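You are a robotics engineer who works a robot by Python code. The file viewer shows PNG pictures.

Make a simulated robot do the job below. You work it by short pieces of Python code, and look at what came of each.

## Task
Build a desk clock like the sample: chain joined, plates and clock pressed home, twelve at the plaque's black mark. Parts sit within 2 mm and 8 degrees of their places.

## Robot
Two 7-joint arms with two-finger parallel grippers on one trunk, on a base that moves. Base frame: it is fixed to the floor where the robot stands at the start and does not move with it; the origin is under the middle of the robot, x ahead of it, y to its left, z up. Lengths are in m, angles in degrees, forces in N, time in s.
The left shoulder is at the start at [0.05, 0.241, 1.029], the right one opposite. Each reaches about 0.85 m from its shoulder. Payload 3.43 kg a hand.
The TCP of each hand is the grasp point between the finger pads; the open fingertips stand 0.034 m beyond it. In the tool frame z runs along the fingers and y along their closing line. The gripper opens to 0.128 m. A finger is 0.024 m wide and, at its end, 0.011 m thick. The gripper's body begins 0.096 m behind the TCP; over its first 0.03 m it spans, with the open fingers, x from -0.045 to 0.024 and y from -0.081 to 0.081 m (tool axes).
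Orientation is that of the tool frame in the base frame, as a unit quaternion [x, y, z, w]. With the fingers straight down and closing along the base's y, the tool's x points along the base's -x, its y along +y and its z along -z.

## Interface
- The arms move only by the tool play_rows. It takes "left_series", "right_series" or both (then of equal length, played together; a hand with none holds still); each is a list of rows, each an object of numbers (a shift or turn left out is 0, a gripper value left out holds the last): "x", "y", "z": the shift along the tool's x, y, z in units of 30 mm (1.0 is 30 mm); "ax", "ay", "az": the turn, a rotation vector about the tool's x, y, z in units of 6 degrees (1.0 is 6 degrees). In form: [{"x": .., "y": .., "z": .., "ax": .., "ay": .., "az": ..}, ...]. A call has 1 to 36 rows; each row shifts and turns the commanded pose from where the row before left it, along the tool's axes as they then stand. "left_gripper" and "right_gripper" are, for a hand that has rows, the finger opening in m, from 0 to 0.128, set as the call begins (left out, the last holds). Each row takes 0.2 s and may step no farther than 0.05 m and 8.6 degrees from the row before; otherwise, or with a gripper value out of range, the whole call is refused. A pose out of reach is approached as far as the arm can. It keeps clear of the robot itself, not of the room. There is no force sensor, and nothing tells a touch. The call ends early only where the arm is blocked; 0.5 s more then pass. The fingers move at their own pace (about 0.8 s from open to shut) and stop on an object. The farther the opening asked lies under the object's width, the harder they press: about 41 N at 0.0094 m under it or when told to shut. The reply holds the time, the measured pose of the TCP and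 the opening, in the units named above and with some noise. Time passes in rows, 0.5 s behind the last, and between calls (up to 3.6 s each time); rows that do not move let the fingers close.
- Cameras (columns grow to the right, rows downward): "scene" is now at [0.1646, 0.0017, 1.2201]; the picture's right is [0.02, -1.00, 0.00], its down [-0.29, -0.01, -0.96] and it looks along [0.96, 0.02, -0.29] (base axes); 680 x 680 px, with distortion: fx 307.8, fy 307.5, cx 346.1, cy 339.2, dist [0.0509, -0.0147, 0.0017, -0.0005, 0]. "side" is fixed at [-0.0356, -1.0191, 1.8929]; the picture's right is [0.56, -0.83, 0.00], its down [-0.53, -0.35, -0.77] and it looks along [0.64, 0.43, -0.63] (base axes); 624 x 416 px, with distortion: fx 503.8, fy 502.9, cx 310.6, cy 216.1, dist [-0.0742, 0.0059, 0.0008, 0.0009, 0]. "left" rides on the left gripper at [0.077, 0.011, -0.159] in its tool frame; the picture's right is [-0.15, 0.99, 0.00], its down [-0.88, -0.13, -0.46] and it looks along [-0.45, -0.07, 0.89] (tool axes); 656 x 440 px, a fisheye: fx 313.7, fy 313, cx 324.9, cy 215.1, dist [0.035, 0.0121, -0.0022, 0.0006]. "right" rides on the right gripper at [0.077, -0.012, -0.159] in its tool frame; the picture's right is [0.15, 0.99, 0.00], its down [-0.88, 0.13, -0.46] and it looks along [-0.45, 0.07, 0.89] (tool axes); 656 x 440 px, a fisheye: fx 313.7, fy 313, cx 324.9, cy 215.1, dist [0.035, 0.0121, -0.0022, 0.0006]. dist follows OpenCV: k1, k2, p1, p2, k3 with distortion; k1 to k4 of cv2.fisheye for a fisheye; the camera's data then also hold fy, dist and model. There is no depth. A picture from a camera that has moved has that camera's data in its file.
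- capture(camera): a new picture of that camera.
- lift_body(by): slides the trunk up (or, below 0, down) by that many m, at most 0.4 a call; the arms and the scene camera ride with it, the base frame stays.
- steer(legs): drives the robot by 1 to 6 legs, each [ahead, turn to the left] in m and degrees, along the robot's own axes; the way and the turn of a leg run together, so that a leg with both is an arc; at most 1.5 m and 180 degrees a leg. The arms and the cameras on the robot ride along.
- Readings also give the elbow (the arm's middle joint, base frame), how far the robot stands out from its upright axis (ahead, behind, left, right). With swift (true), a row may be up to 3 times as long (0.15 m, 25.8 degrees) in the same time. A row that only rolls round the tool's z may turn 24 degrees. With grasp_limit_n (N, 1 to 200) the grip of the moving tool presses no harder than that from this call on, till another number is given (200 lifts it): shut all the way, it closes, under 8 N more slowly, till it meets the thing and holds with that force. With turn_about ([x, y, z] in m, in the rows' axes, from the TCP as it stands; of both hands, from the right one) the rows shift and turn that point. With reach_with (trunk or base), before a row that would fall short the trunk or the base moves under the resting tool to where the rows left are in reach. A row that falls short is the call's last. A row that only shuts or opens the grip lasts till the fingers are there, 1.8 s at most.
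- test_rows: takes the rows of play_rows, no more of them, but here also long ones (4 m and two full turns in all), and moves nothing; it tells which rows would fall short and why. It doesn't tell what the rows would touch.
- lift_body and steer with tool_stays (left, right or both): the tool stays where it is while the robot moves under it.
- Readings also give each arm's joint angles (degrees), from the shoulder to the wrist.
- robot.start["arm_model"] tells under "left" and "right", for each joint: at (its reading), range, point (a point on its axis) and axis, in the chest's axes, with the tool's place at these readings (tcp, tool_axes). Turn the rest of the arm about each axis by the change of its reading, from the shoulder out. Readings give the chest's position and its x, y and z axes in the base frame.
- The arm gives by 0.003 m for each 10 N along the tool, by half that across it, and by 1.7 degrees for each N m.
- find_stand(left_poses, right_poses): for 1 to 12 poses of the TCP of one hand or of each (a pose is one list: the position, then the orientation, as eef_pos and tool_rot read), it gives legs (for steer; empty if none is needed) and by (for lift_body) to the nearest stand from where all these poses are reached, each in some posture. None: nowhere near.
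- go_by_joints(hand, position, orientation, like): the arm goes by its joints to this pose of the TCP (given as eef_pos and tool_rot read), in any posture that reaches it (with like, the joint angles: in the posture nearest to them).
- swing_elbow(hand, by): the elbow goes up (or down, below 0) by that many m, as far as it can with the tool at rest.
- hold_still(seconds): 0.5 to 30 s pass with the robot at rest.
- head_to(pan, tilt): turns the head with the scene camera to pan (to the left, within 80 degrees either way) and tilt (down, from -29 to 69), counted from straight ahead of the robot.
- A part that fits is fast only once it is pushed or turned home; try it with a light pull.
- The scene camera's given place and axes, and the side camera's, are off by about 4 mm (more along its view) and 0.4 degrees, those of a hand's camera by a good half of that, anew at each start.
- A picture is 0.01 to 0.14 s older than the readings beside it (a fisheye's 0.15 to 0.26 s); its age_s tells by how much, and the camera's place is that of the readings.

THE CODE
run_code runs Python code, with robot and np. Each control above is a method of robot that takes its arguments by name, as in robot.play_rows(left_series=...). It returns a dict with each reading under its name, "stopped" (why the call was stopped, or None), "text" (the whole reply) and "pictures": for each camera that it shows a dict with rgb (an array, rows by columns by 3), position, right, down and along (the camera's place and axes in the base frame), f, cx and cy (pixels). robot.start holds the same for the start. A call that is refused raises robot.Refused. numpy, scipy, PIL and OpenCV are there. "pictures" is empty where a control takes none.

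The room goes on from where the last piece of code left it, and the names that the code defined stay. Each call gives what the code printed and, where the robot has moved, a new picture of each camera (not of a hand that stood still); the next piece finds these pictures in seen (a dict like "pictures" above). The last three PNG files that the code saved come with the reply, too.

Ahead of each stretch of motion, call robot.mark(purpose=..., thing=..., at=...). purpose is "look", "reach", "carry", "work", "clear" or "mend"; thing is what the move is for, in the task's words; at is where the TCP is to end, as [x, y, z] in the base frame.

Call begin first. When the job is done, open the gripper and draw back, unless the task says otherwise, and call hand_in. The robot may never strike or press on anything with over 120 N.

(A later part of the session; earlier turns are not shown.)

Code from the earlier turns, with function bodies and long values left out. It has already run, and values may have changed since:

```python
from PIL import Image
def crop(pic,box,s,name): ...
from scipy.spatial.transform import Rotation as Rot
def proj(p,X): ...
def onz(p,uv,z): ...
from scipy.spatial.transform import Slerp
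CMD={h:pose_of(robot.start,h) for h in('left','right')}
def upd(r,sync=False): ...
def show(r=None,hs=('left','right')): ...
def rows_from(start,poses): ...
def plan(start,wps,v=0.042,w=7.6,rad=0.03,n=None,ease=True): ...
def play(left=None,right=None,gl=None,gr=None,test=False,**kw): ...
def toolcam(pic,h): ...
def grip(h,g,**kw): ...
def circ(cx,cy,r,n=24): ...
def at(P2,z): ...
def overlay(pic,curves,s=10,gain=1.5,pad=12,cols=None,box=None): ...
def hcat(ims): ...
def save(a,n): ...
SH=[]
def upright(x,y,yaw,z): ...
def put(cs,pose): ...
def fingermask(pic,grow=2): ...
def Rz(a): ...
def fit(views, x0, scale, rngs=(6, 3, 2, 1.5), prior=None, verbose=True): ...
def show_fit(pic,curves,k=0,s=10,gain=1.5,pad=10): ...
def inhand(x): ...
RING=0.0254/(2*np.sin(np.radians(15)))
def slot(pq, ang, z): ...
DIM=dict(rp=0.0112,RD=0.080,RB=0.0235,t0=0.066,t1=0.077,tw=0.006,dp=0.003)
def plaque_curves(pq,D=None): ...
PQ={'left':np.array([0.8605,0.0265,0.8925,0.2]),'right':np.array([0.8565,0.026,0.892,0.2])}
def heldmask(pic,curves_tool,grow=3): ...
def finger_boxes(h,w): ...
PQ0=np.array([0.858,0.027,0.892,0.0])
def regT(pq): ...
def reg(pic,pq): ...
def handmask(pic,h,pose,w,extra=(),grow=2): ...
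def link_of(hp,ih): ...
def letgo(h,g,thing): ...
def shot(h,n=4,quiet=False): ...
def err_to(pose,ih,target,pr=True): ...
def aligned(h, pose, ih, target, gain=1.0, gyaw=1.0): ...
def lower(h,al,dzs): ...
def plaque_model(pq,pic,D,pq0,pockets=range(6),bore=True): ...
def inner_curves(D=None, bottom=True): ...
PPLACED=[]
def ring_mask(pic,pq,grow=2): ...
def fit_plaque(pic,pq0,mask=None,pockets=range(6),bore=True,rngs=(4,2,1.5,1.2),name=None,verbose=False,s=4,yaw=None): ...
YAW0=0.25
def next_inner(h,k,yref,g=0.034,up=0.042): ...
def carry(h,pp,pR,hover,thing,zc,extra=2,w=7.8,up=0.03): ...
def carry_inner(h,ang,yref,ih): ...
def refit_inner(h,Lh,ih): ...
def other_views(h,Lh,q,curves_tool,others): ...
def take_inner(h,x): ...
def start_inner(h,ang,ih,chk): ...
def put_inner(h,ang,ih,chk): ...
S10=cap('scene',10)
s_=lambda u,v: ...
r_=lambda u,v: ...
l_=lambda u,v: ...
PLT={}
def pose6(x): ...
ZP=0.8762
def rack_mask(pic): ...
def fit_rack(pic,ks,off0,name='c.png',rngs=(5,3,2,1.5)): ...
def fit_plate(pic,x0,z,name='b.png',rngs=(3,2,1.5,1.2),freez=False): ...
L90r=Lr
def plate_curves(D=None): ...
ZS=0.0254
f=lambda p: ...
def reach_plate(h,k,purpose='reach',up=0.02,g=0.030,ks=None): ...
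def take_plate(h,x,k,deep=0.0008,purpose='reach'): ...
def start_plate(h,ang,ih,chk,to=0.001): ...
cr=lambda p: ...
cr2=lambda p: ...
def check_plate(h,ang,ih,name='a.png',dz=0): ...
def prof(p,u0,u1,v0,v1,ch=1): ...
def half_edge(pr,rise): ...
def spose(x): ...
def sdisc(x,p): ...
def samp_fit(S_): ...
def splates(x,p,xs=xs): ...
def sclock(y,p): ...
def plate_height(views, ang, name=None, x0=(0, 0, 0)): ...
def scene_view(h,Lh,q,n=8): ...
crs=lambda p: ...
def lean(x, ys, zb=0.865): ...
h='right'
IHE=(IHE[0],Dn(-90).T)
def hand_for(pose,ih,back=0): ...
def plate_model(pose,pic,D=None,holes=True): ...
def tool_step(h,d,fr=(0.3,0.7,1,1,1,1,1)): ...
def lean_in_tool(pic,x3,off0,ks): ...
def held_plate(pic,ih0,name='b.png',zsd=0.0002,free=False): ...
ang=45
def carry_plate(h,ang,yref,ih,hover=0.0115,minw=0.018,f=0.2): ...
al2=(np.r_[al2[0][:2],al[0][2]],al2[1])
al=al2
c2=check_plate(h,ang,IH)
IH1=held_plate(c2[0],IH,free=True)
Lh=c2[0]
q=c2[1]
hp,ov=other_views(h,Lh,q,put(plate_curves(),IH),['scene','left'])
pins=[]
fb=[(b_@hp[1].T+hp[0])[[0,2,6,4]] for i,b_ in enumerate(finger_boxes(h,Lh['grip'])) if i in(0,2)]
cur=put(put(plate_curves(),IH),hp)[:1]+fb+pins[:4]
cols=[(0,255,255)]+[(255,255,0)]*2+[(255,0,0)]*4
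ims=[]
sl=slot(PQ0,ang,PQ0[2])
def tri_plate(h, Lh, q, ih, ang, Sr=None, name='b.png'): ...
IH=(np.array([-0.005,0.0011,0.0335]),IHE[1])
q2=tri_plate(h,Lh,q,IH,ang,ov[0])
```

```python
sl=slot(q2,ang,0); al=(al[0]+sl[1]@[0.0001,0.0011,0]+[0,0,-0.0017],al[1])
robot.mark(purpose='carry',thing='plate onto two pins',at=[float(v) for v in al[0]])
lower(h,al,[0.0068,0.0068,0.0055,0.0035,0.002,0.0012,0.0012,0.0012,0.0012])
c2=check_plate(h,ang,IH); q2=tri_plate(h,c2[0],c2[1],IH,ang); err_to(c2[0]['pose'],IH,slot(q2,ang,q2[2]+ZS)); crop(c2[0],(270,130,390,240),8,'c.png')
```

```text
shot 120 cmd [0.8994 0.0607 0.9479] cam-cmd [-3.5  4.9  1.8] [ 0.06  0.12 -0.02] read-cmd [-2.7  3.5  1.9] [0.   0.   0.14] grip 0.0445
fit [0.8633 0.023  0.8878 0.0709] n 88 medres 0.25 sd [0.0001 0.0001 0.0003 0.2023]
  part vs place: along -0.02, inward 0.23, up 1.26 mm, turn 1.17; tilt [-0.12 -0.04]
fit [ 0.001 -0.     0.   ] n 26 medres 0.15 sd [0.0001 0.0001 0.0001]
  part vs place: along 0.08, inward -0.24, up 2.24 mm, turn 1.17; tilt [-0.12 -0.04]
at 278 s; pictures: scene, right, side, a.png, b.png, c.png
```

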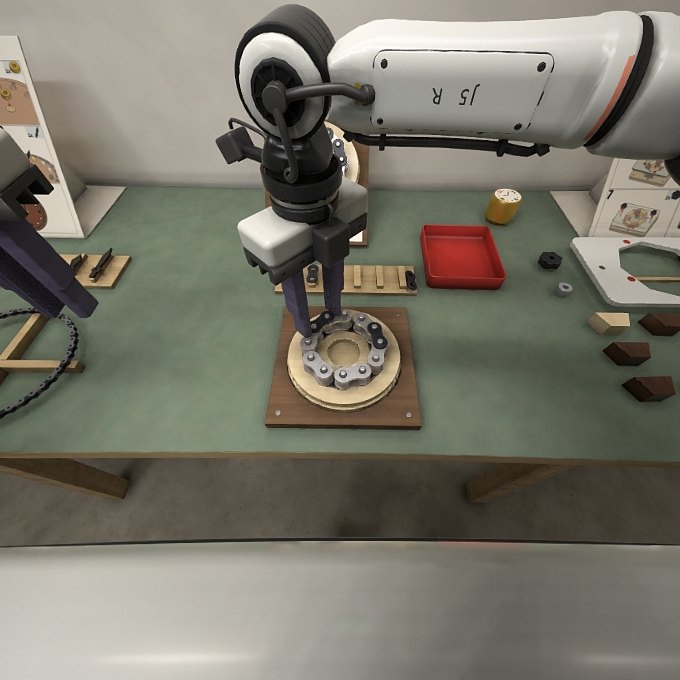

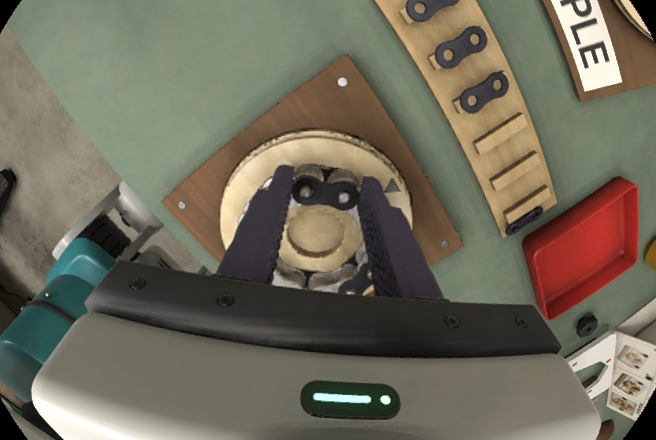

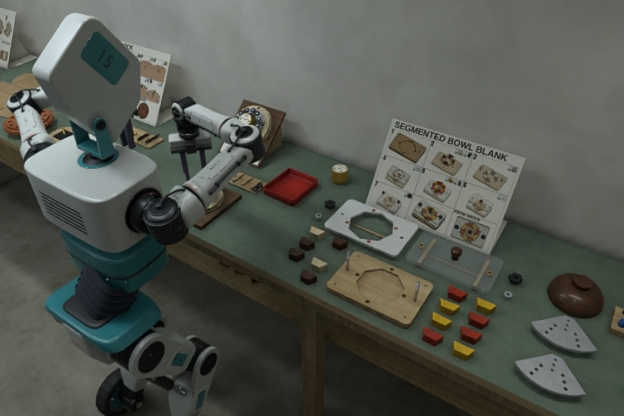

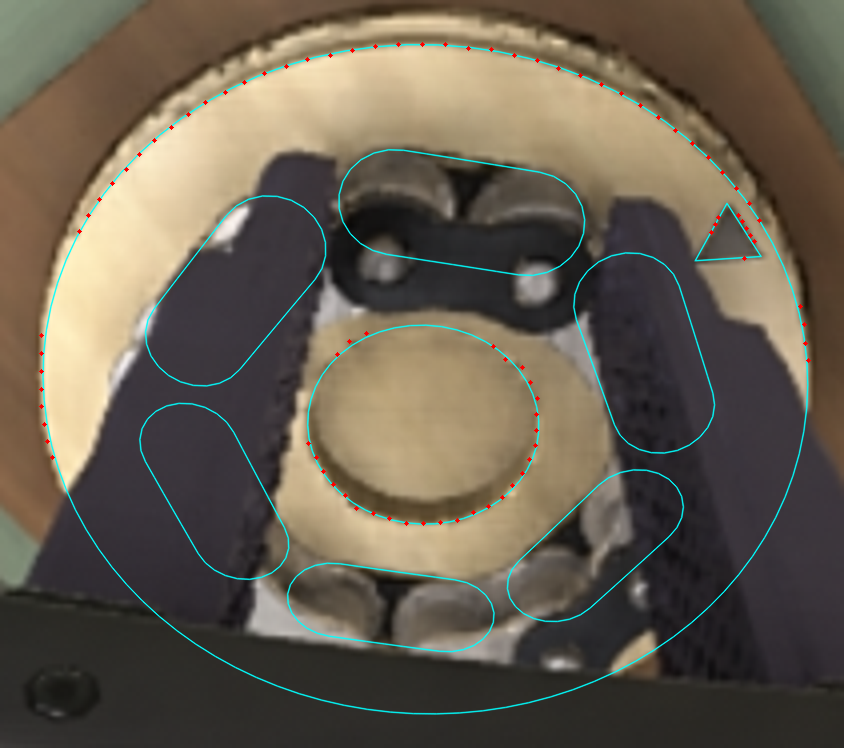

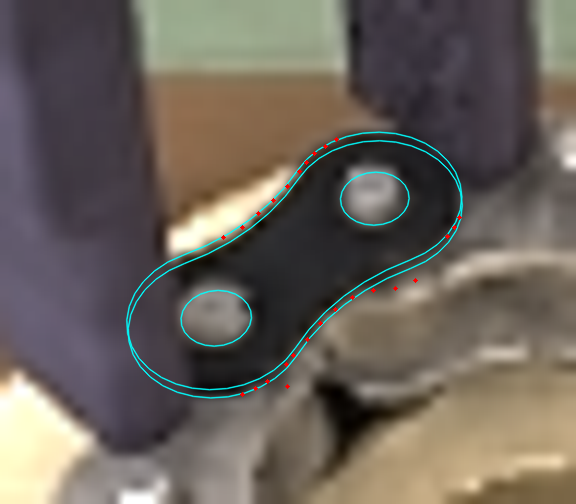

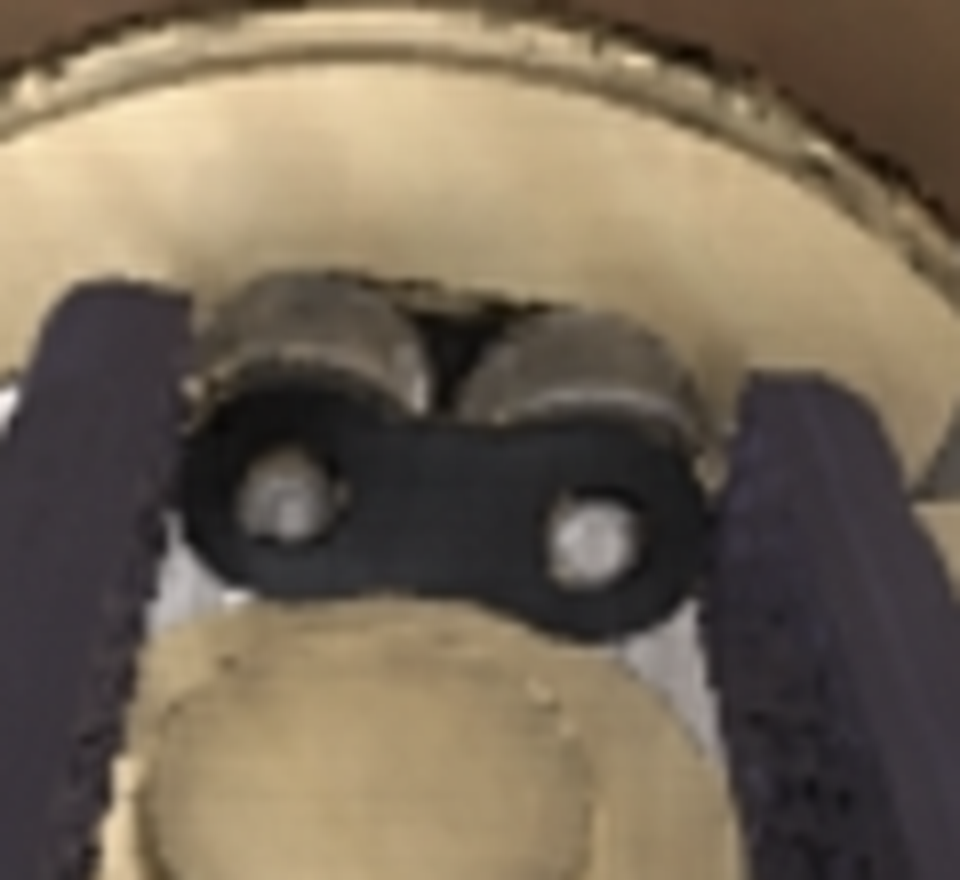

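```python
def press_pull(h,ang,ih,al,depth=0.012,pull=0.003,box=(285,150,370,230)):
    robot.mark(purpose='work',thing='press the plate home',at=[float(v) for v in al[0]])
    r=lower(h,al,[-0.001,-0.35*depth,-0.7*depth,-depth,-depth,-depth,-depth])
    if r['stopped']: return
    cA=check_plate(h,ang,ih,dz=-depth); qa=tri_plate(h,cA[0],cA[1],ih,ang,name=None); dA=err_to(cA[0]['pose'],ih,slot(qa,ang,qa[2]+ZS))[0]; ihA=held_plate(cA[0],ih,name=None,zsd=0.0004)
    robot.mark(purpose='work',thing='light pull on the plate',at=[float(v) for v in al[0]+[0,0,pull]])
    lower(h,al,[-0.5*depth,0,pull,pull,pull,pull,pull])
    cB=check_plate(h,ang,ih); qb=tri_plate(h,cB[0],cB[1],ih,ang); dB=err_to(cB[0]['pose'],ih,slot(qb,ang,qb[2]+ZS))[0]; ihB=held_plate(cB[0],ih,name=None,zsd=0.0004)
    cr=lambda p:np.array(Image.fromarray(p['rgb']).crop(box).resize(((box[2]-box[0])*9,(box[3]-box[1])*9),Image.BICUBIC))
    save(hcat([cr(cA[0]),cr(cB[0])]),'c.png'); print('rose by %.2f mm'%(dB[2]-dA[2])); return cA,cB
al=(al[0]+[0,0,-0.001],al[1]); PQ[h]=q2
res=press_pull(h,ang,IH,al)
```

```text
shot 121 cmd [0.8994 0.0607 0.9337] cam-cmd [-4.   4.3 14.8] [ 0.13  0.19 -0.08] read-cmd [-2.3  4.1 14.2] [ 0.05 -0.11  0.14] grip 0.0445
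fit [0.8636 0.0232 0.8763 0.3722] n 91 medres 0.21 sd [0.0001 0.0001 0.0003 0.1712]
  part vs place: along -0.18, inward 0.59, up -1.48 mm, turn 0.82; tilt [-0.23 -0.04]
fit [ 0.002 -0.     0.   ] n 27 medres 0.15 sd [0.0001 0.0001 0.0001]
  part vs place: along -0.02, inward -0.35, up 0.49 mm, turn 0.82; tilt [-0.23 -0.04]
fit [-0.0048  0.0011  0.0331] n 58 medres 0.21 sd [0.0004 0.0001 0.0008]
shot 122 cmd [0.8994 0.0607 0.9487] cam-cmd [-3.3  3.7  1.9] [0.06 0.15 0.07] read-cmd [-2.8  4.2  2.1] [-0.06 -0.15  0.14] grip 0.0445
fit [0.8637 0.0231 0.8888 0.139 ] n 89 medres 0.23 sd [0.0001 0.0001 0.0003 0.2036]
  part vs place: along 0.07, inward 0.57, up 1.05 mm, turn 1.20; tilt [-0.14 -0.07]
fit [ 0.0015 -0.      0.    ] n 29 medres 0.12 sd [0.0001 0.0001 0.0001]
  part vs place: along 0.17, inward -0.11, up 2.53 mm, turn 1.20; tilt [-0.14 -0.07]
fit [-0.005   0.001   0.0334] n 54 medres 0.30 sd [0.0003 0.0001 0.0006]
rose by 2.04 mm
at 281 s; pictures: scene, side, a.png, b.png, c.png
```

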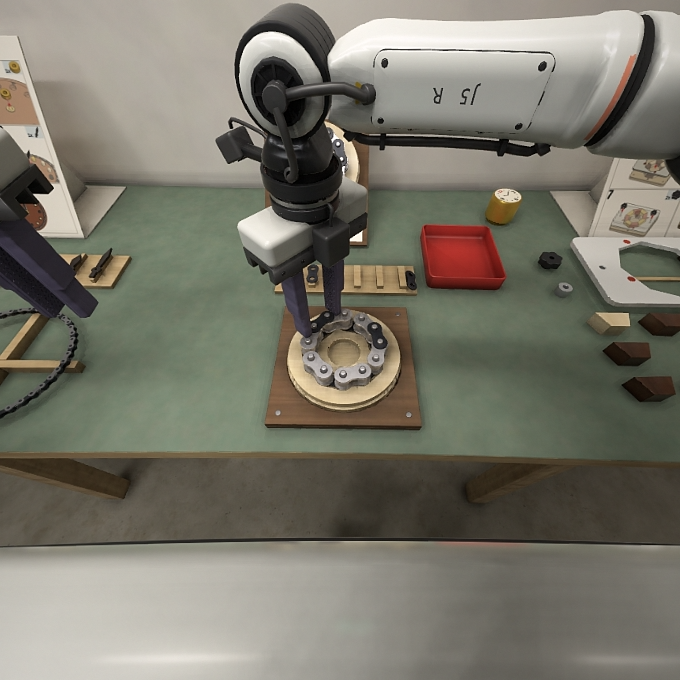

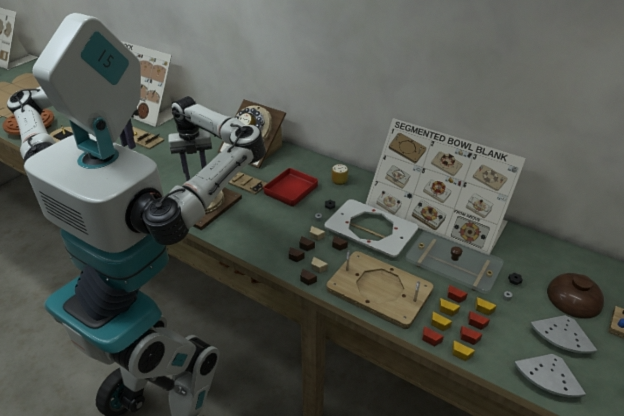

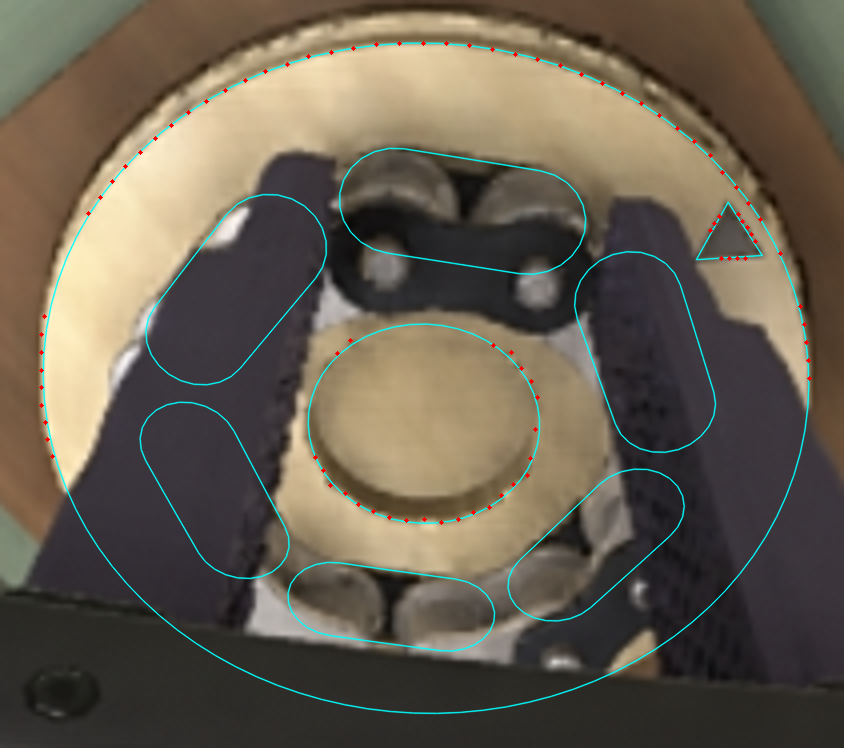

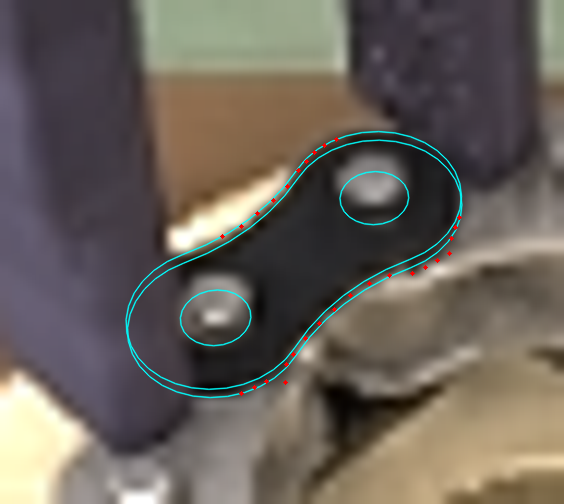

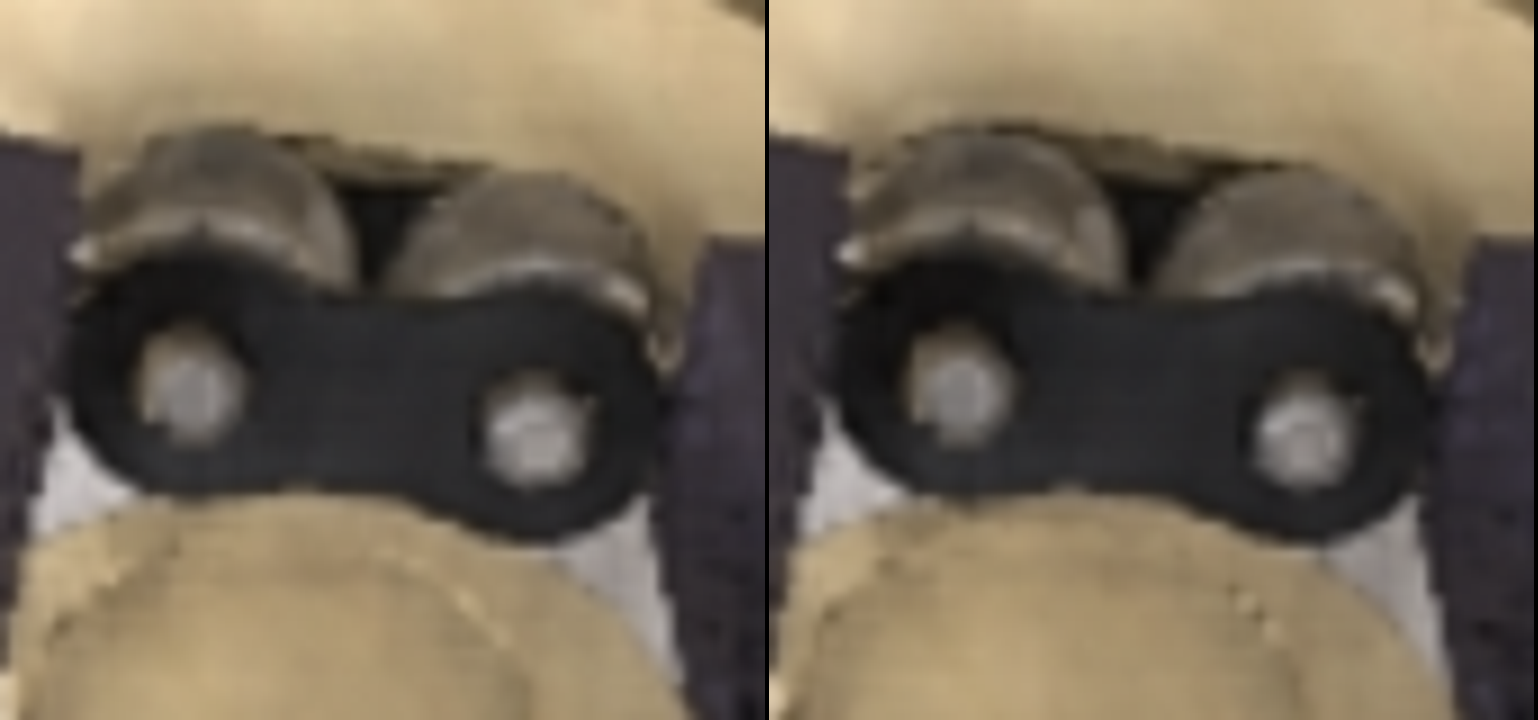

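```python
def settle_release(h,al,g,ang):
    robot.mark(purpose='work',thing='plate',at=[float(v) for v in al[0]])
    lower(h,al,[0.001,-0.0008,-0.0008]); letgo(h,g,'plate'); PPLACED.append(ang)
settle_release(h,al,0.054,ang)
x5=np.array([1.0271,-0.0893,0.8718,0,23.2])
pl=pose6(x5); pl=(pl[0]+np.array([0.0025,-0.002,0.0]),pl[1])
hv=hand_for(pl,IHE,0.010); pre=hand_for(pl,IHE,0.04); gp=hand_for(pl,IHE,0)
p0,R0=CMD[h]; Rm=Slerp([0,1],Rot.from_matrix([R0,hv[1]]))
wps=[(p0+[0,0,0.028],R0),((p0+pre[0])/2+[0,0,0.028],Rm(0.5).as_matrix()),(pre[0]+[0,0,0.004],Rm(0.95).as_matrix()),hv]
p_=plan(CMD[h],wps,w=7.8,rad=0.018,v=0.036); p_+=[p_[-1]]*5
r=robot.test_rows(right_series=rows_from(CMD[h],p_+[gp])); print(len(p_),r['text'])
low=[min((b_@R.T+p)[:,2].min() for b_ in finger_boxes(h,0.054)) for p,R in p_]; print(np.round(low,3)); print(np.round([p for p,R in p_],3)[:, :2].T)
if 'every row is in reach' in r['text']:
    robot.mark(purpose='reach',thing='plate',at=[float(v) for v in gp[0]])
    r=play(right=p_); show(hs=[h]); print(r['right_elbow']); Lp=shot(h); crop(Lp,(220,0,440,260),4,'a.png')
```

```text
15 every row is in reach
[0.928 0.937 0.935 0.934 0.931 0.924 0.917 0.91  0.889 0.877 0.877 0.877 0.877 0.877 0.877]
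[[ 0.899  0.912  0.93   0.948  0.967  0.986  1.004  1.023  1.028  1.028  1.028  1.028  1.028  1.028  1.028]
 [ 0.061  0.044  0.019 -0.006 -0.031 -0.057 -0.082 -0.107 -0.108 -0.103 -0.103 -0.103 -0.103 -0.103 -0.103]]
t 285.1 stopped None base [0.4784, 0.0135, 1.0] chest [0.4794, 0.0157, 1.129] out [0.609, 0.28, 0.583, 0.475]
right [ 1.0249 -0.0972  0.9151] yaw -90.21 err mm [-3.6  6.1  1.4] deg [-0.2   0.19 -0.13] grip 0.0547 [85.9, 36.3, -83.3, 79.9, -77.3, 77.7, -46.8]
[0.7954, -0.388, 1.1133]
shot 123 cmd [ 1.0285 -0.1033  0.9137] cam-cmd [-3.4  4.   0.6] [-0.15  0.2  -0.02] read-cmd [-3.6  6.1  1.4] [-0.2   0.19 -0.13] grip 0.0547
at 285 s; pictures: scene, right, side, a.png
```

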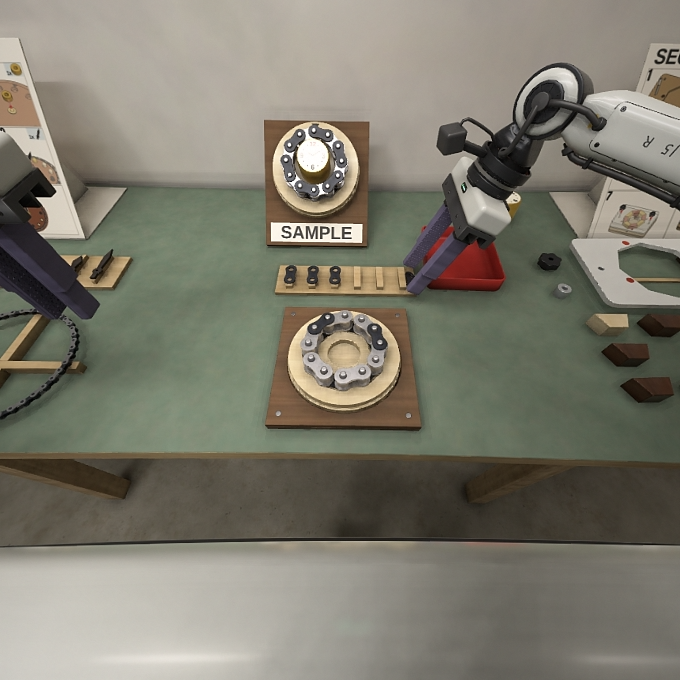

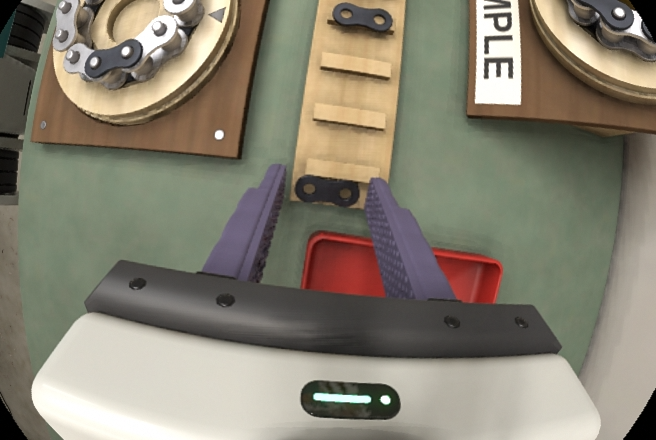

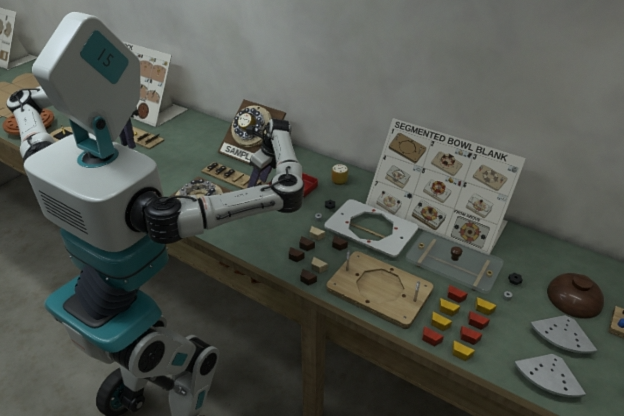

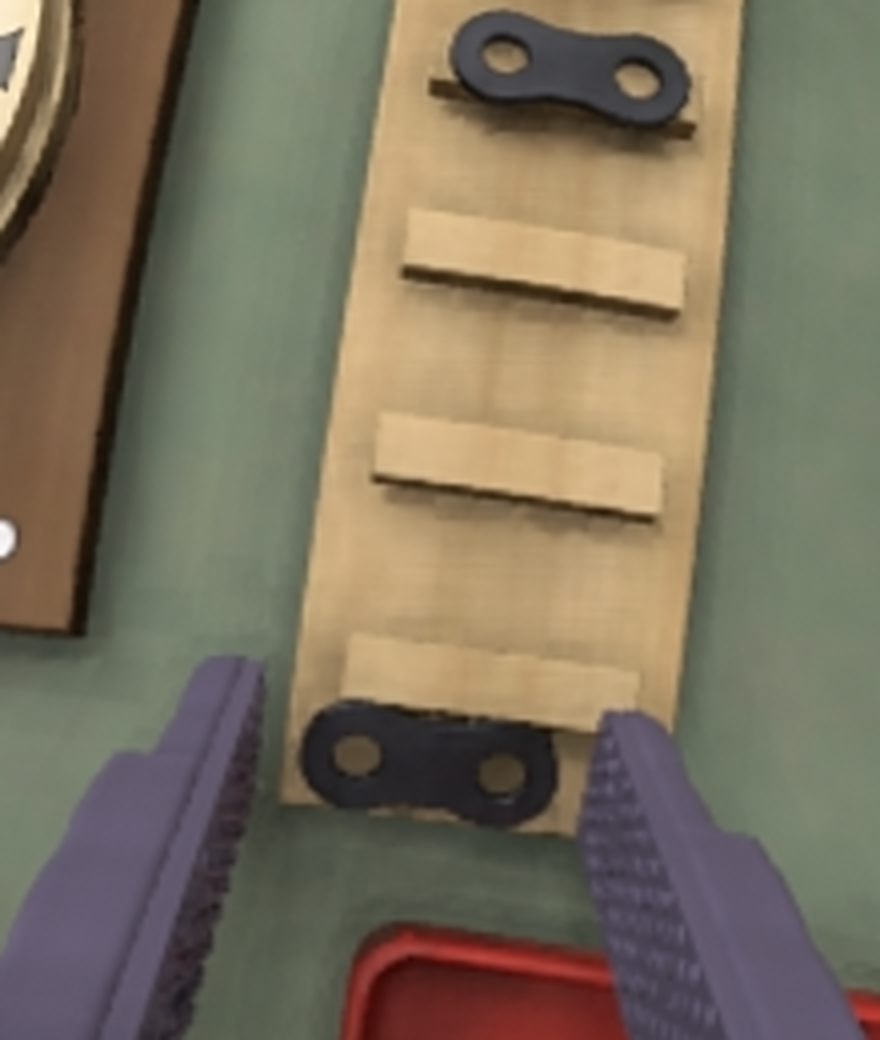

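```python
def fit_both(pic,off0):
    fm=fingermask(pic,2)
    def mdl(x,p):
        a=pose6(x5); o=[plate_model((a[0]+x[:3],a[1]),p),plate_model(upright(PLT[2][0]+x[0],PLT[2][1]+x[1],0,ZP+x[2]),p)]
        return tuple(np.concatenate([b[i] for b in o]) for i in range(3))
    off=fit([(pic,mdl,lambda x,p:fm)],off0,[.001]*3,(4,2,1.5,1.2))
    pt=pic['pose'][1].T@(pose6(x5)[0]+off-pic['pose'][0]); print('plate in tool',pt*1000); return off,pt
off,pt=fit_both(Lp,[0.0025,-0.002,0])
ih=held_plate(Lp,(pt,Lp['pose'][1].T@pose6(x5)[1]),zsd=0.005,free=True); print(np.degrees(Rot.from_matrix(ih[1]@IHE[1].T).as_rotvec()))
Lr=dict(Lp); Lr['position']=Lp['position']-off
yb=fit([(Lr,lambda x,p:plate_model(pose6(x),p),lambda x,p:fingermask(Lp,2)),(L90r,lambda x,p:plate_model(pose6(x),p),None),(S10,lambda x,p:plate_model(pose6(x),p),None)],list(x5),[.001]*3+[2]*2,(2,1.5,1.2))
```

```text
fit [ 0.0039 -0.0034 -0.0003] n 175 medres 0.16 sd [0.     0.     0.0001]
plate in tool [-6.7813  2.6282 42.987 ]
fit [-0.0068  0.0027  0.0431  0.4826] n 87 medres 0.16 sd [0.0002 0.0001 0.0004 0.1964]
[-0.1755  0.1528 -0.5777]
fit [ 1.0272 -0.0893  0.8716  0.1401 23.1396] n 251 medres 0.17 sd [0.     0.     0.0001 0.1281 0.4446]
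at 285 s; pictures: b.png
```

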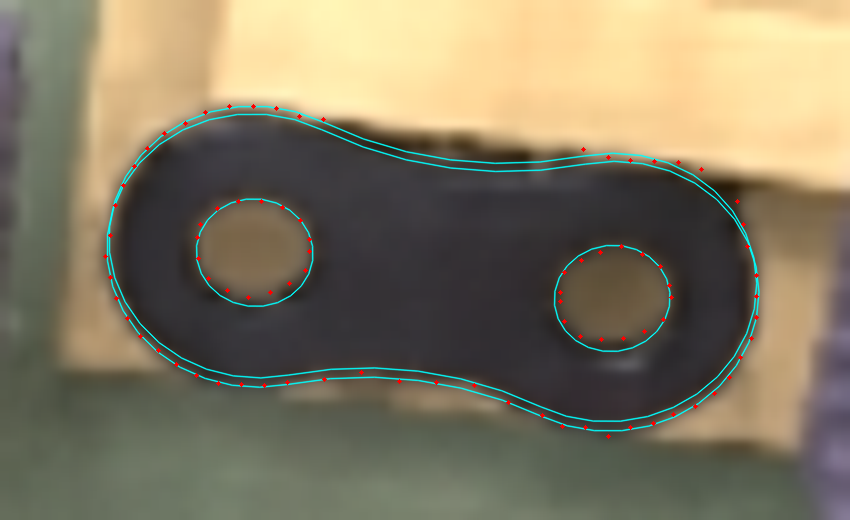

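```python
robot.mark(purpose='reach',thing='plate',at=[float(v) for v in CMD[h][0]+CMD[h][1]@[-0.0014,0.0015,0.0099]])
p,R=CMD[h]; d=np.array([-0.0014,0.0015,0.0099])
play(right=[(p+R@(d*f),R) for f in ([.8,.8,.3],[1,1,.7],1,1,1,1,1)]); La=shot(h)
off,pt=fit_both(La,off)
if abs(pt[2]-0.0332)<0.0006:
    r=grip(h,0.034); upd(robot.hold_still(seconds=0.5)); Lb=shot(h); IH=held_plate(Lb,(pt,IHE[1]),free=True)
    if Lb['grip']>0.042:
        ang=165; robot.mark(purpose='carry',thing='plate onto two pins',at=[0.812,0.038,0.948])
        p,R=CMD[h]; r=play(right=[(p+np.array([0,-0.15,1])*d,R) for d in (0.0015,0.005,0.011,0.018,0.018)]); Lc=shot(h); IH=held_plate(Lc,IH,free=True); crop(Lc,(270,130,390,230),8,'a.png')
```

```text
shot 124 cmd [ 1.03   -0.1006  0.904 ] cam-cmd [-2.3  5.2  1.2] [-0.16  0.3  -0.07] read-cmd [-2.7  4.2  1.8] [-0.2   0.19 -0.13] grip 0.0547
fit [ 0.0034 -0.0027 -0.001 ] n 163 medres 0.14 sd [0.     0.     0.0001]
plate in tool [-5.0305  0.6571 33.9477]
at 287 s; pictures: scene, right, side
```

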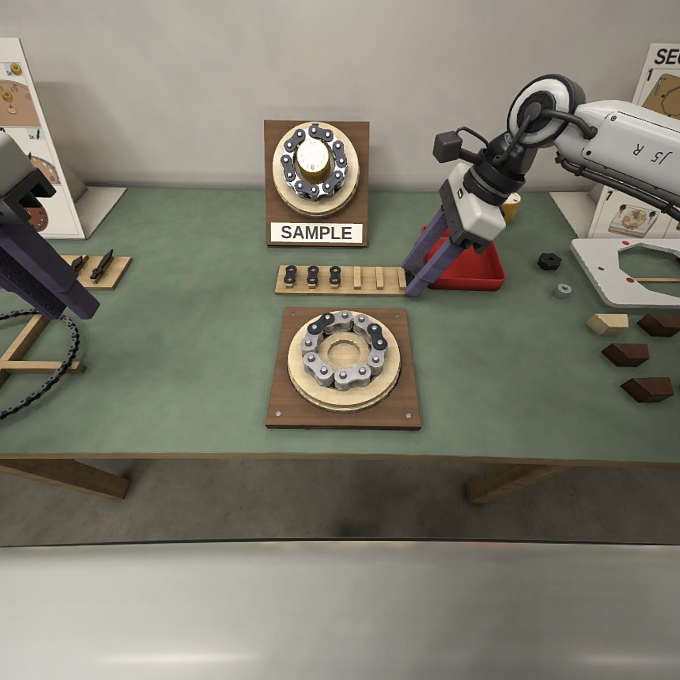

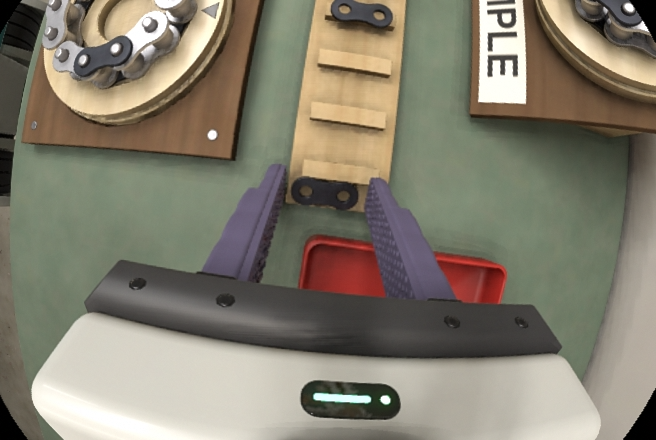

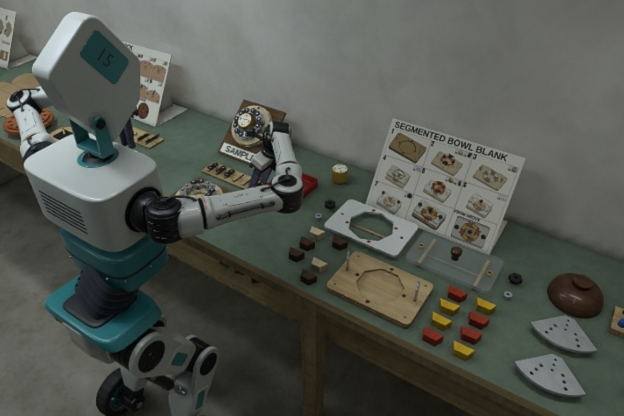

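```python
tool_step(h,[0,0,0.0007],fr=(1,1))
r=grip(h,0.034); upd(robot.hold_still(seconds=0.5)); Lb=shot(h)
off,pt=fit_both(Lb,off); IH=held_plate(Lb,(pt,IHE[1]),free=True)
if Lb['grip']>0.042 and IH[0][2]<0.0339:
    ang=165; robot.mark(purpose='carry',thing='plate onto two pins',at=[0.812,0.038,0.948])
    p,R=CMD[h]; r=play(right=[(p+np.array([0,-0.15,1])*d,R) for d in (0.0015,0.005,0.011,0.018,0.018)]); Lc=shot(h); IH=held_plate(Lc,IH,free=True); crop(Lc,(270,130,390,230),8,'a.png')
```

```text
shot 125 cmd [ 1.03   -0.1004  0.9034] cam-cmd [-2.2  4.4  0.7] [-0.1   0.02 -0.17] read-cmd [-2.   3.   1.7] [-0.1  -0.03 -0.25] grip 0.0443
fit [ 0.0033 -0.0022 -0.0008] n 127 medres 0.29 sd [0.0001 0.0001 0.0002]
plate in tool [-4.5841  0.3424 33.2595]
fit [-0.0045  0.0012  0.0332  0.1996] n 66 medres 0.24 sd [0.0001 0.0001 0.0003 0.2945]
shot 126 cmd [ 1.03   -0.1031  0.9214] cam-cmd [-2.2  3.9  1.6] [-0.17  0.24 -0.13] read-cmd [-1.1  4.1  1.2] [-0.02  0.05 -0.24] grip 0.0443
fit [-0.004   0.0011  0.0317 -0.0926] n 66 medres 0.21 sd [0.0003 0.0001 0.0008 0.2737]
at 290 s; pictures: scene, right, side, b.png, a.png
```

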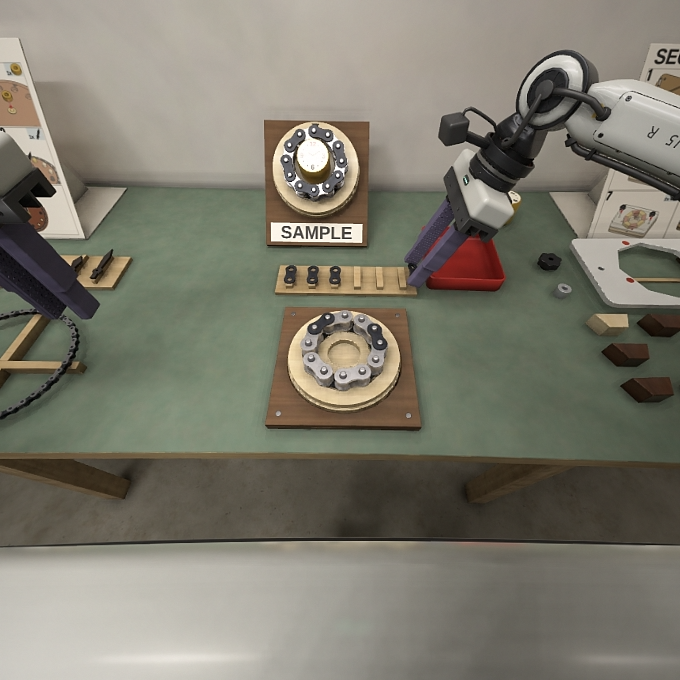

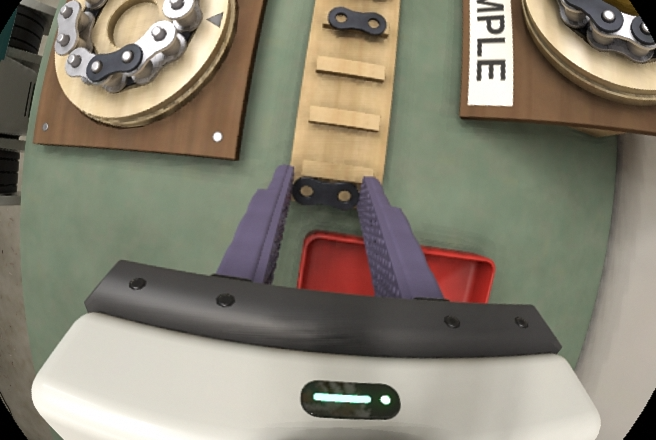

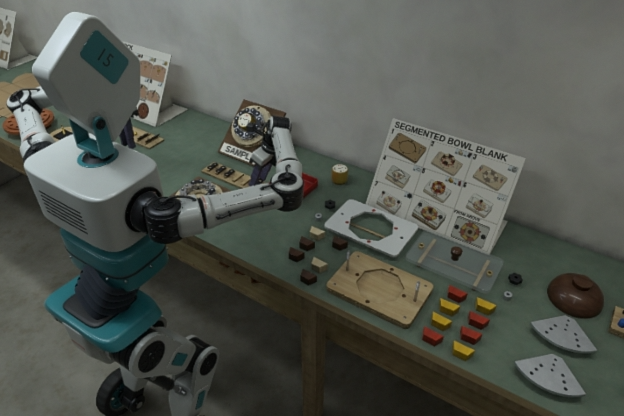

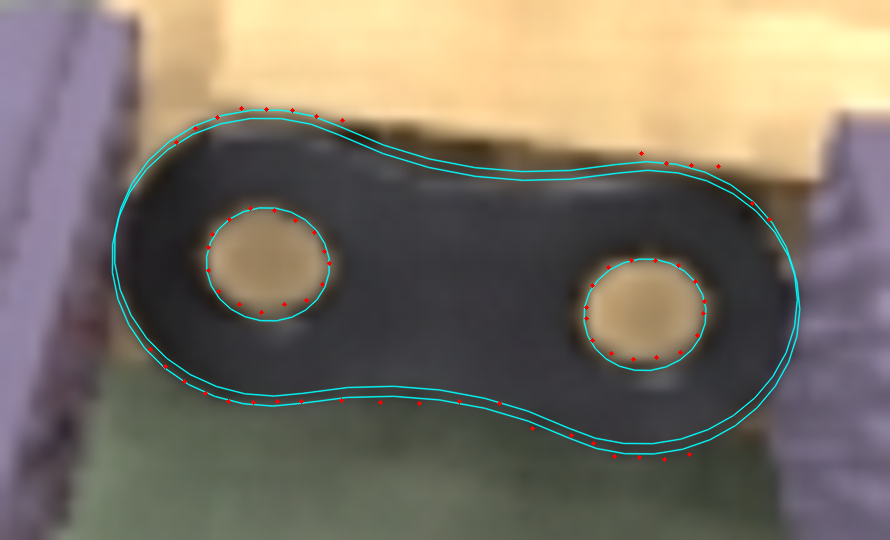

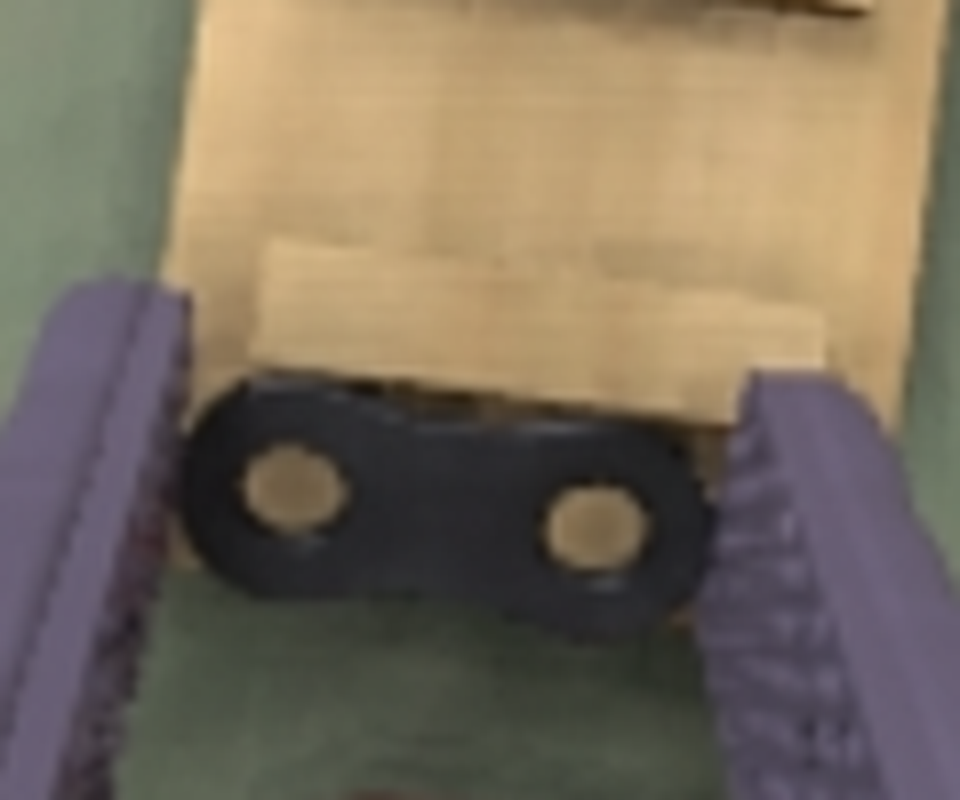

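```python
IH=(np.array([-0.0046,0.0011,0.0333]),IHE[1])
def held_plate(pic,ih0,name='b.png',zsd=None,free=False):
    T=toolcam(pic,pic['h']); fm=fingermask(pic,2); fz=zsd is not None and zsd>0.00035
    ps=lambda x:(np.array([x[0],x[1],x[-1] if fz else ih0[0][2]]),ih0[1]@Rz(x[2]) if free else ih0[1])
    x=fit([(T,lambda x,p:plate_model(ps(x),p),lambda x,p:fm)],list(ih0[0][:2])+[0]*free+[ih0[0][2]]*fz,[.001]*2+[2]*free+[.001]*fz,(2.5,1.5,1.2))
    if name: save(show_fit(T,put(plate_curves(),ps(x)),s=10,gain=1.4),name)
    return ps(x)
print([onz(S10,np.array(u,float),0.871) for u in [(283,307.5),(407,308.5),(422,426),(265,425)]])
def board_pts(B,q,cam,q0=None):
    # B: half x, half y, z under plaque top, dx, dy ; only edges whose side face is hidden
    ps=upright(q[0],q[1],q[3],q[2]); t=np.linspace(-0.088,0.088,23); Ps=[];Ns=[]; q0=q if q0 is None else q0
    for n in ([1,0],[-1,0],[0,1],[0,-1]):
        n=np.array(n,float); hs=B[0] if n[0] else B[1]
        if (cam[:2]-q0[:2])@n>0.09: continue
        Ps.append(at(n*hs+np.outer(t,[-n[1],n[0]])+B[3:5],B[2])); Ns.append(at(np.tile(n,(len(t),1)),0))
    return np.vstack(Ps)@ps[1].T+ps[0],np.vstack(Ns)@ps[1].T
def chroma(p):
    d={k:v for k,v in p.items() if not k.startswith('_sp')}; f=p['f32']; g=(f[...,1]-f[...,0])*2+128; d['f32']=np.stack([g,g,g],-1); return d
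ids=[86,88,101,104,109,110]; pics=[SH[i] for i in ids]; q0s=[]
for i in ids:
    L_=SH[i]; qg=np.array([0.8625,0.0255,{86:.8892,88:.8879,101:.8892,104:.8895,109:.8887,110:.89}[i],.25])
    m=heldmask(L_,put(plate_curves(),inhand([0,.001,.032,0])) if i>90 else put(inner_curves(),inhand([0,0.001,0.0145,0])),3)|ring_mask(L_,qg); q0s.append(fit_plaque(L_,qg,m,[]))
pics+=[S10]; q0s+=[fit_plaque(S10,PQ['scene'],ring_mask(S10,PQ['scene']),[])]
def vw(p,q):
    def mdl(B,p_):
        P_,N_=board_pts(np.array(B),q,p['position']); return P_,N_,np.ones(len(P_))
    fm_=fingermask(p,4) if 'h' in p else None
    return (p,mdl,(lambda x,p_:fm_) if fm_ is not None else None)
BD=fit([vw(p,q) for p,q in zip(pics,q0s)],[0.1,0.1,-0.021,0,0],[.001]*5,(4,2,1.5,1.2))
def board_curve(B,q): return put([at(np.array([[1,1],[1,-1],[-1,-1],[-1,1],[1,1]]).repeat(1,0)*B[:2]+B[3:5],B[2])],upright(q[0],q[1],q[3],q[2]))
c=board_curve(BD,q0s[2])[0]; dense_c=np.vstack([np.linspace(c[i],c[i+1],20) for i in range(4)])
save(show_fit(pics[2],[dense_c],2,s=3,gain=1),'a.png')
c=board_curve(BD,q0s[-1])[0]; dense_c=np.vstack([np.linspace(c[i],c[i+1],20) for i in range(4)])
save(show_fit(pics[-1],[dense_c],len(pics)-1,s=6,gain=1),'b.png')
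```

```text
[array([0.9574, 0.1303, 0.871 ]), array([ 0.9591, -0.0758,  0.871 ]), array([ 0.7605, -0.0758,  0.871 ]), array([0.7582, 0.1259, 0.871 ])]
fit [ 0.1014  0.1018 -0.0184  0.0005 -0.0008] n 440 medres 0.17 sd [0.0001 0.0001 0.0002 0.0001 0.0001]
at 290 s; pictures: a.png, b.png
```

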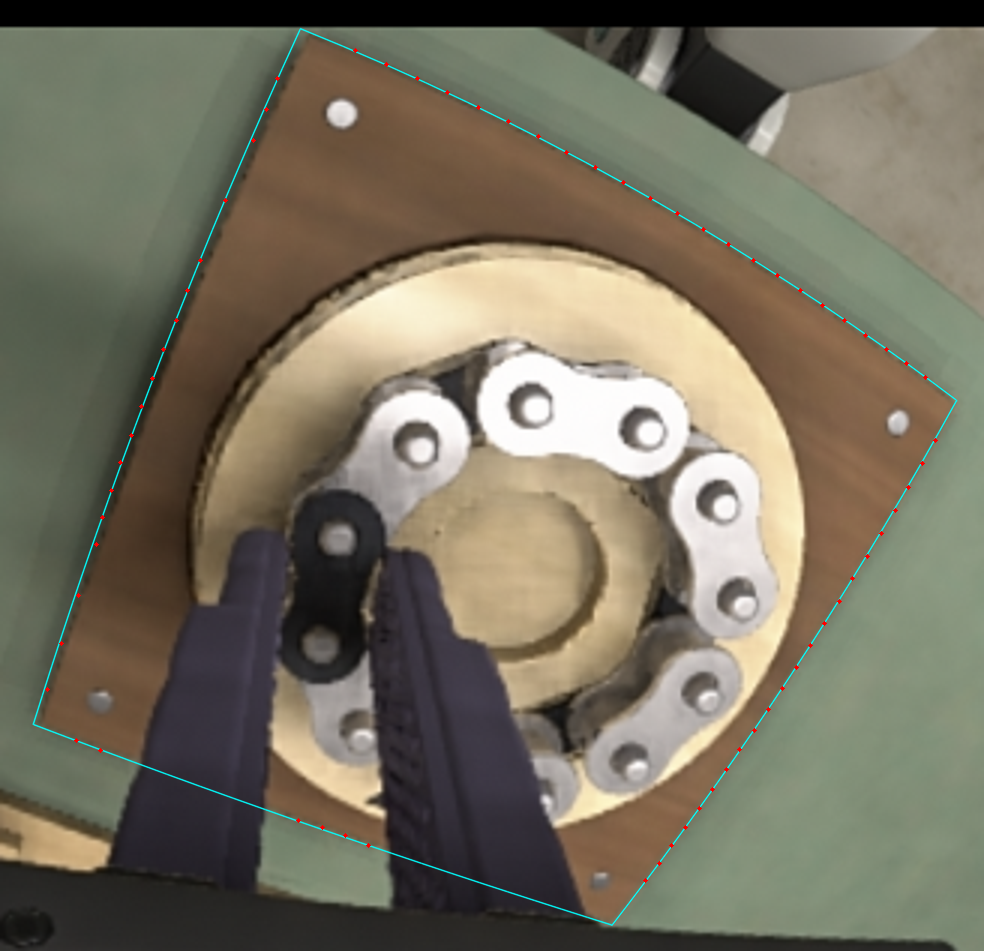

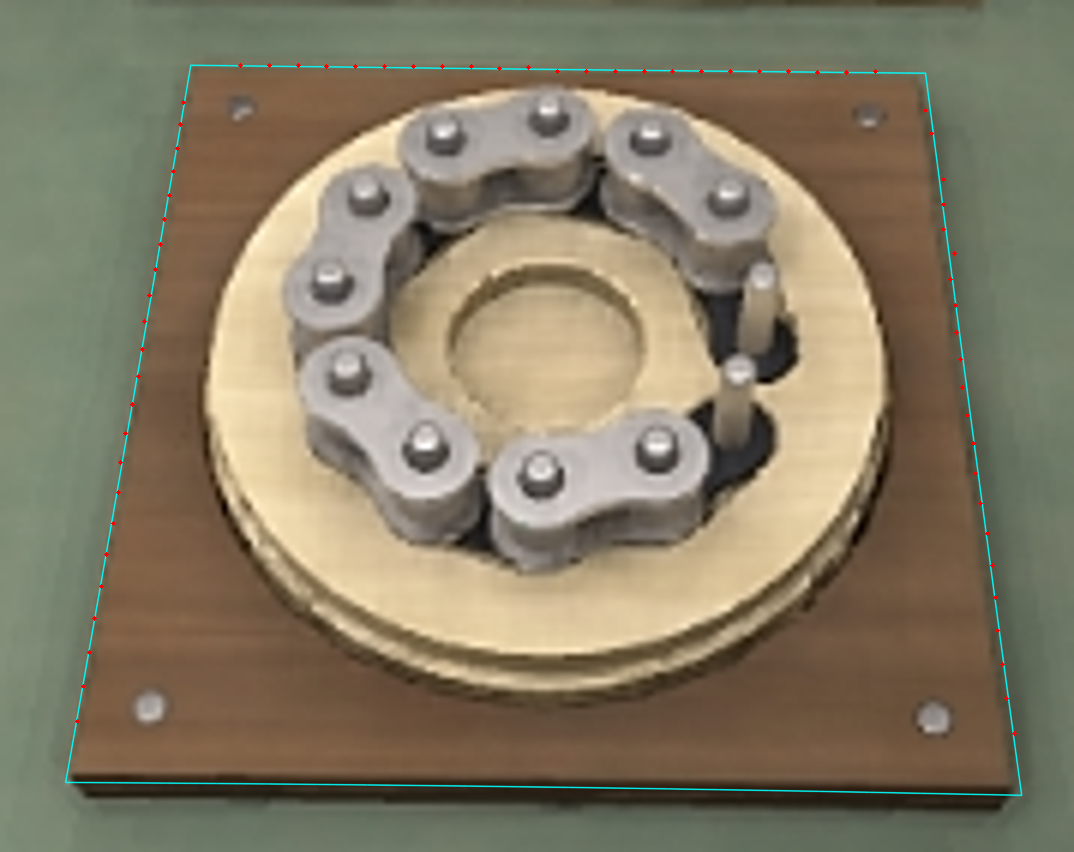

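```python
def screw_pts(B,q):
    ps=upright(q[0],q[1],q[3],q[2]); Ps=[];Ns=[]
    for sx in(-1,1):
        for sy in(-1,1):
            c2,m2=circ(sx*B[0]+B[3],sy*B[0]+B[4],B[1],16); Ps.append(at(c2,B[2])); Ns.append(at(m2,0))
    return np.vstack(Ps)@ps[1].T+ps[0],np.vstack(Ns)@ps[1].T
def blue(p):
    p2=dict(p,ch=2); return p2
def vw(p,q):
    def mdl(B,p_):
        P_,N_=screw_pts(B,q); return P_,N_,-np.ones(len(P_))
    fm_=fingermask(p,4) if 'h' in p else None
    return (blue(p),mdl,(lambda x,p_:fm_) if fm_ is not None else None)
print([onz(S10,np.array(u,float),0.8735)[:2]-q0s[-1][:2] for u in [(291.5,314.5),(396.5,315.5),(407,415.5),(276.5,413.5)]])
SC=fit([vw(p,q) for p,q in zip(pics,q0s)],[0.085,0.0033,-0.018,0,0],[.001]*5,(3,2,1.5,1.2))
def fit_plaque2(pic,q0,m,name=None,verbose=True,wb=True):
    q0=np.array(q0,float); q0[3]=YAW0; fm_=fingermask(pic,4) if 'h' in pic else m
    def m2(x,p):
        P_,N_=screw_pts(SC,x); return P_,N_,-np.ones(len(P_))
    def m3(x,p):
        P_,N_=board_pts(BD,x,p['position'],q0); return P_,N_,np.ones(len(P_))
    vs=[(pic,lambda x,p:plaque_model(x,p,DIM,q0,[],True),lambda x,p:m),(blue(pic),m2,lambda x,p:fm_)]+([(pic,m3,lambda x,p:fm_)] if wb else [])
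    x=fit(vs,q0,[.001,.001,.001,1],(4,2,1.5,1.2),verbose=verbose,prior=[1,1,1,0.25])
    if name: save(show_fit(pic,plaque_curves(x),0,s=4,gain=1),name)
    return x
ihe=(np.array([-0.005,0.0011,0.0335]),IHE[1])
for si,z,truth in ((118,.8864,(-1.0,5.77)),(120,.8878,(-.24,2.24)),(121,.8763,(-.35,.49)),(122,.8888,(-.11,2.53))):
    L_=SH[si]; qg=np.array([.8636,.0232,z,.25]); m=heldmask(L_,put(plate_curves(),ihe),3)|ring_mask(L_,qg)
    for wb in (False,True):
        q=fit_plaque2(L_,qg,m,verbose=False,wb=wb); print(si,wb,truth,end=''); err_to(L_['pose'],ihe,slot(q,45,q[2]+ZS))
```

```text
[array([0.0817, 0.087 ]), array([ 0.0827, -0.0837]), array([-0.0858, -0.0844]), array([-0.0862,  0.0861])]
fit [ 0.0851  0.0032 -0.0162 -0.0002 -0.0004] n 372 medres 0.17 sd [0.0001 0.     0.0002 0.0001 0.0001]
118 False (-1.0, 5.77)  part vs place: along 0.05, inward -0.17, up 3.91 mm, turn 1.11; tilt [-0.22  0.  ]
118 True (-1.0, 5.77)  part vs place: along -0.05, inward -0.20, up 3.97 mm, turn 1.08; tilt [-0.22  0.  ]
120 False (-0.24, 2.24)  part vs place: along -0.14, inward 0.34, up 0.43 mm, turn 1.15; tilt [-0.12 -0.04]
120 True (-0.24, 2.24)  part vs place: along -0.21, inward 0.30, up 0.45 mm, turn 1.16; tilt [-0.12 -0.04]
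121 False (-0.35, 0.49)  part vs place: along -0.04, inward 0.56, up -1.68 mm, turn 1.00; tilt [-0.23 -0.04]
121 True (-0.35, 0.49)  part vs place: along -0.08, inward 0.57, up -1.74 mm, turn 0.98; tilt [-0.23 -0.04]
122 False (-0.11, 2.53)  part vs place: along -0.15, inward 0.60, up 0.48 mm, turn 1.11; tilt [-0.15 -0.07]
122 True (-0.11, 2.53)  part vs place: along -0.21, inward 0.61, up 0.40 mm, turn 1.08; tilt [-0.15 -0.07]
at 290 s; pictures: none, as the robot has not moved
```

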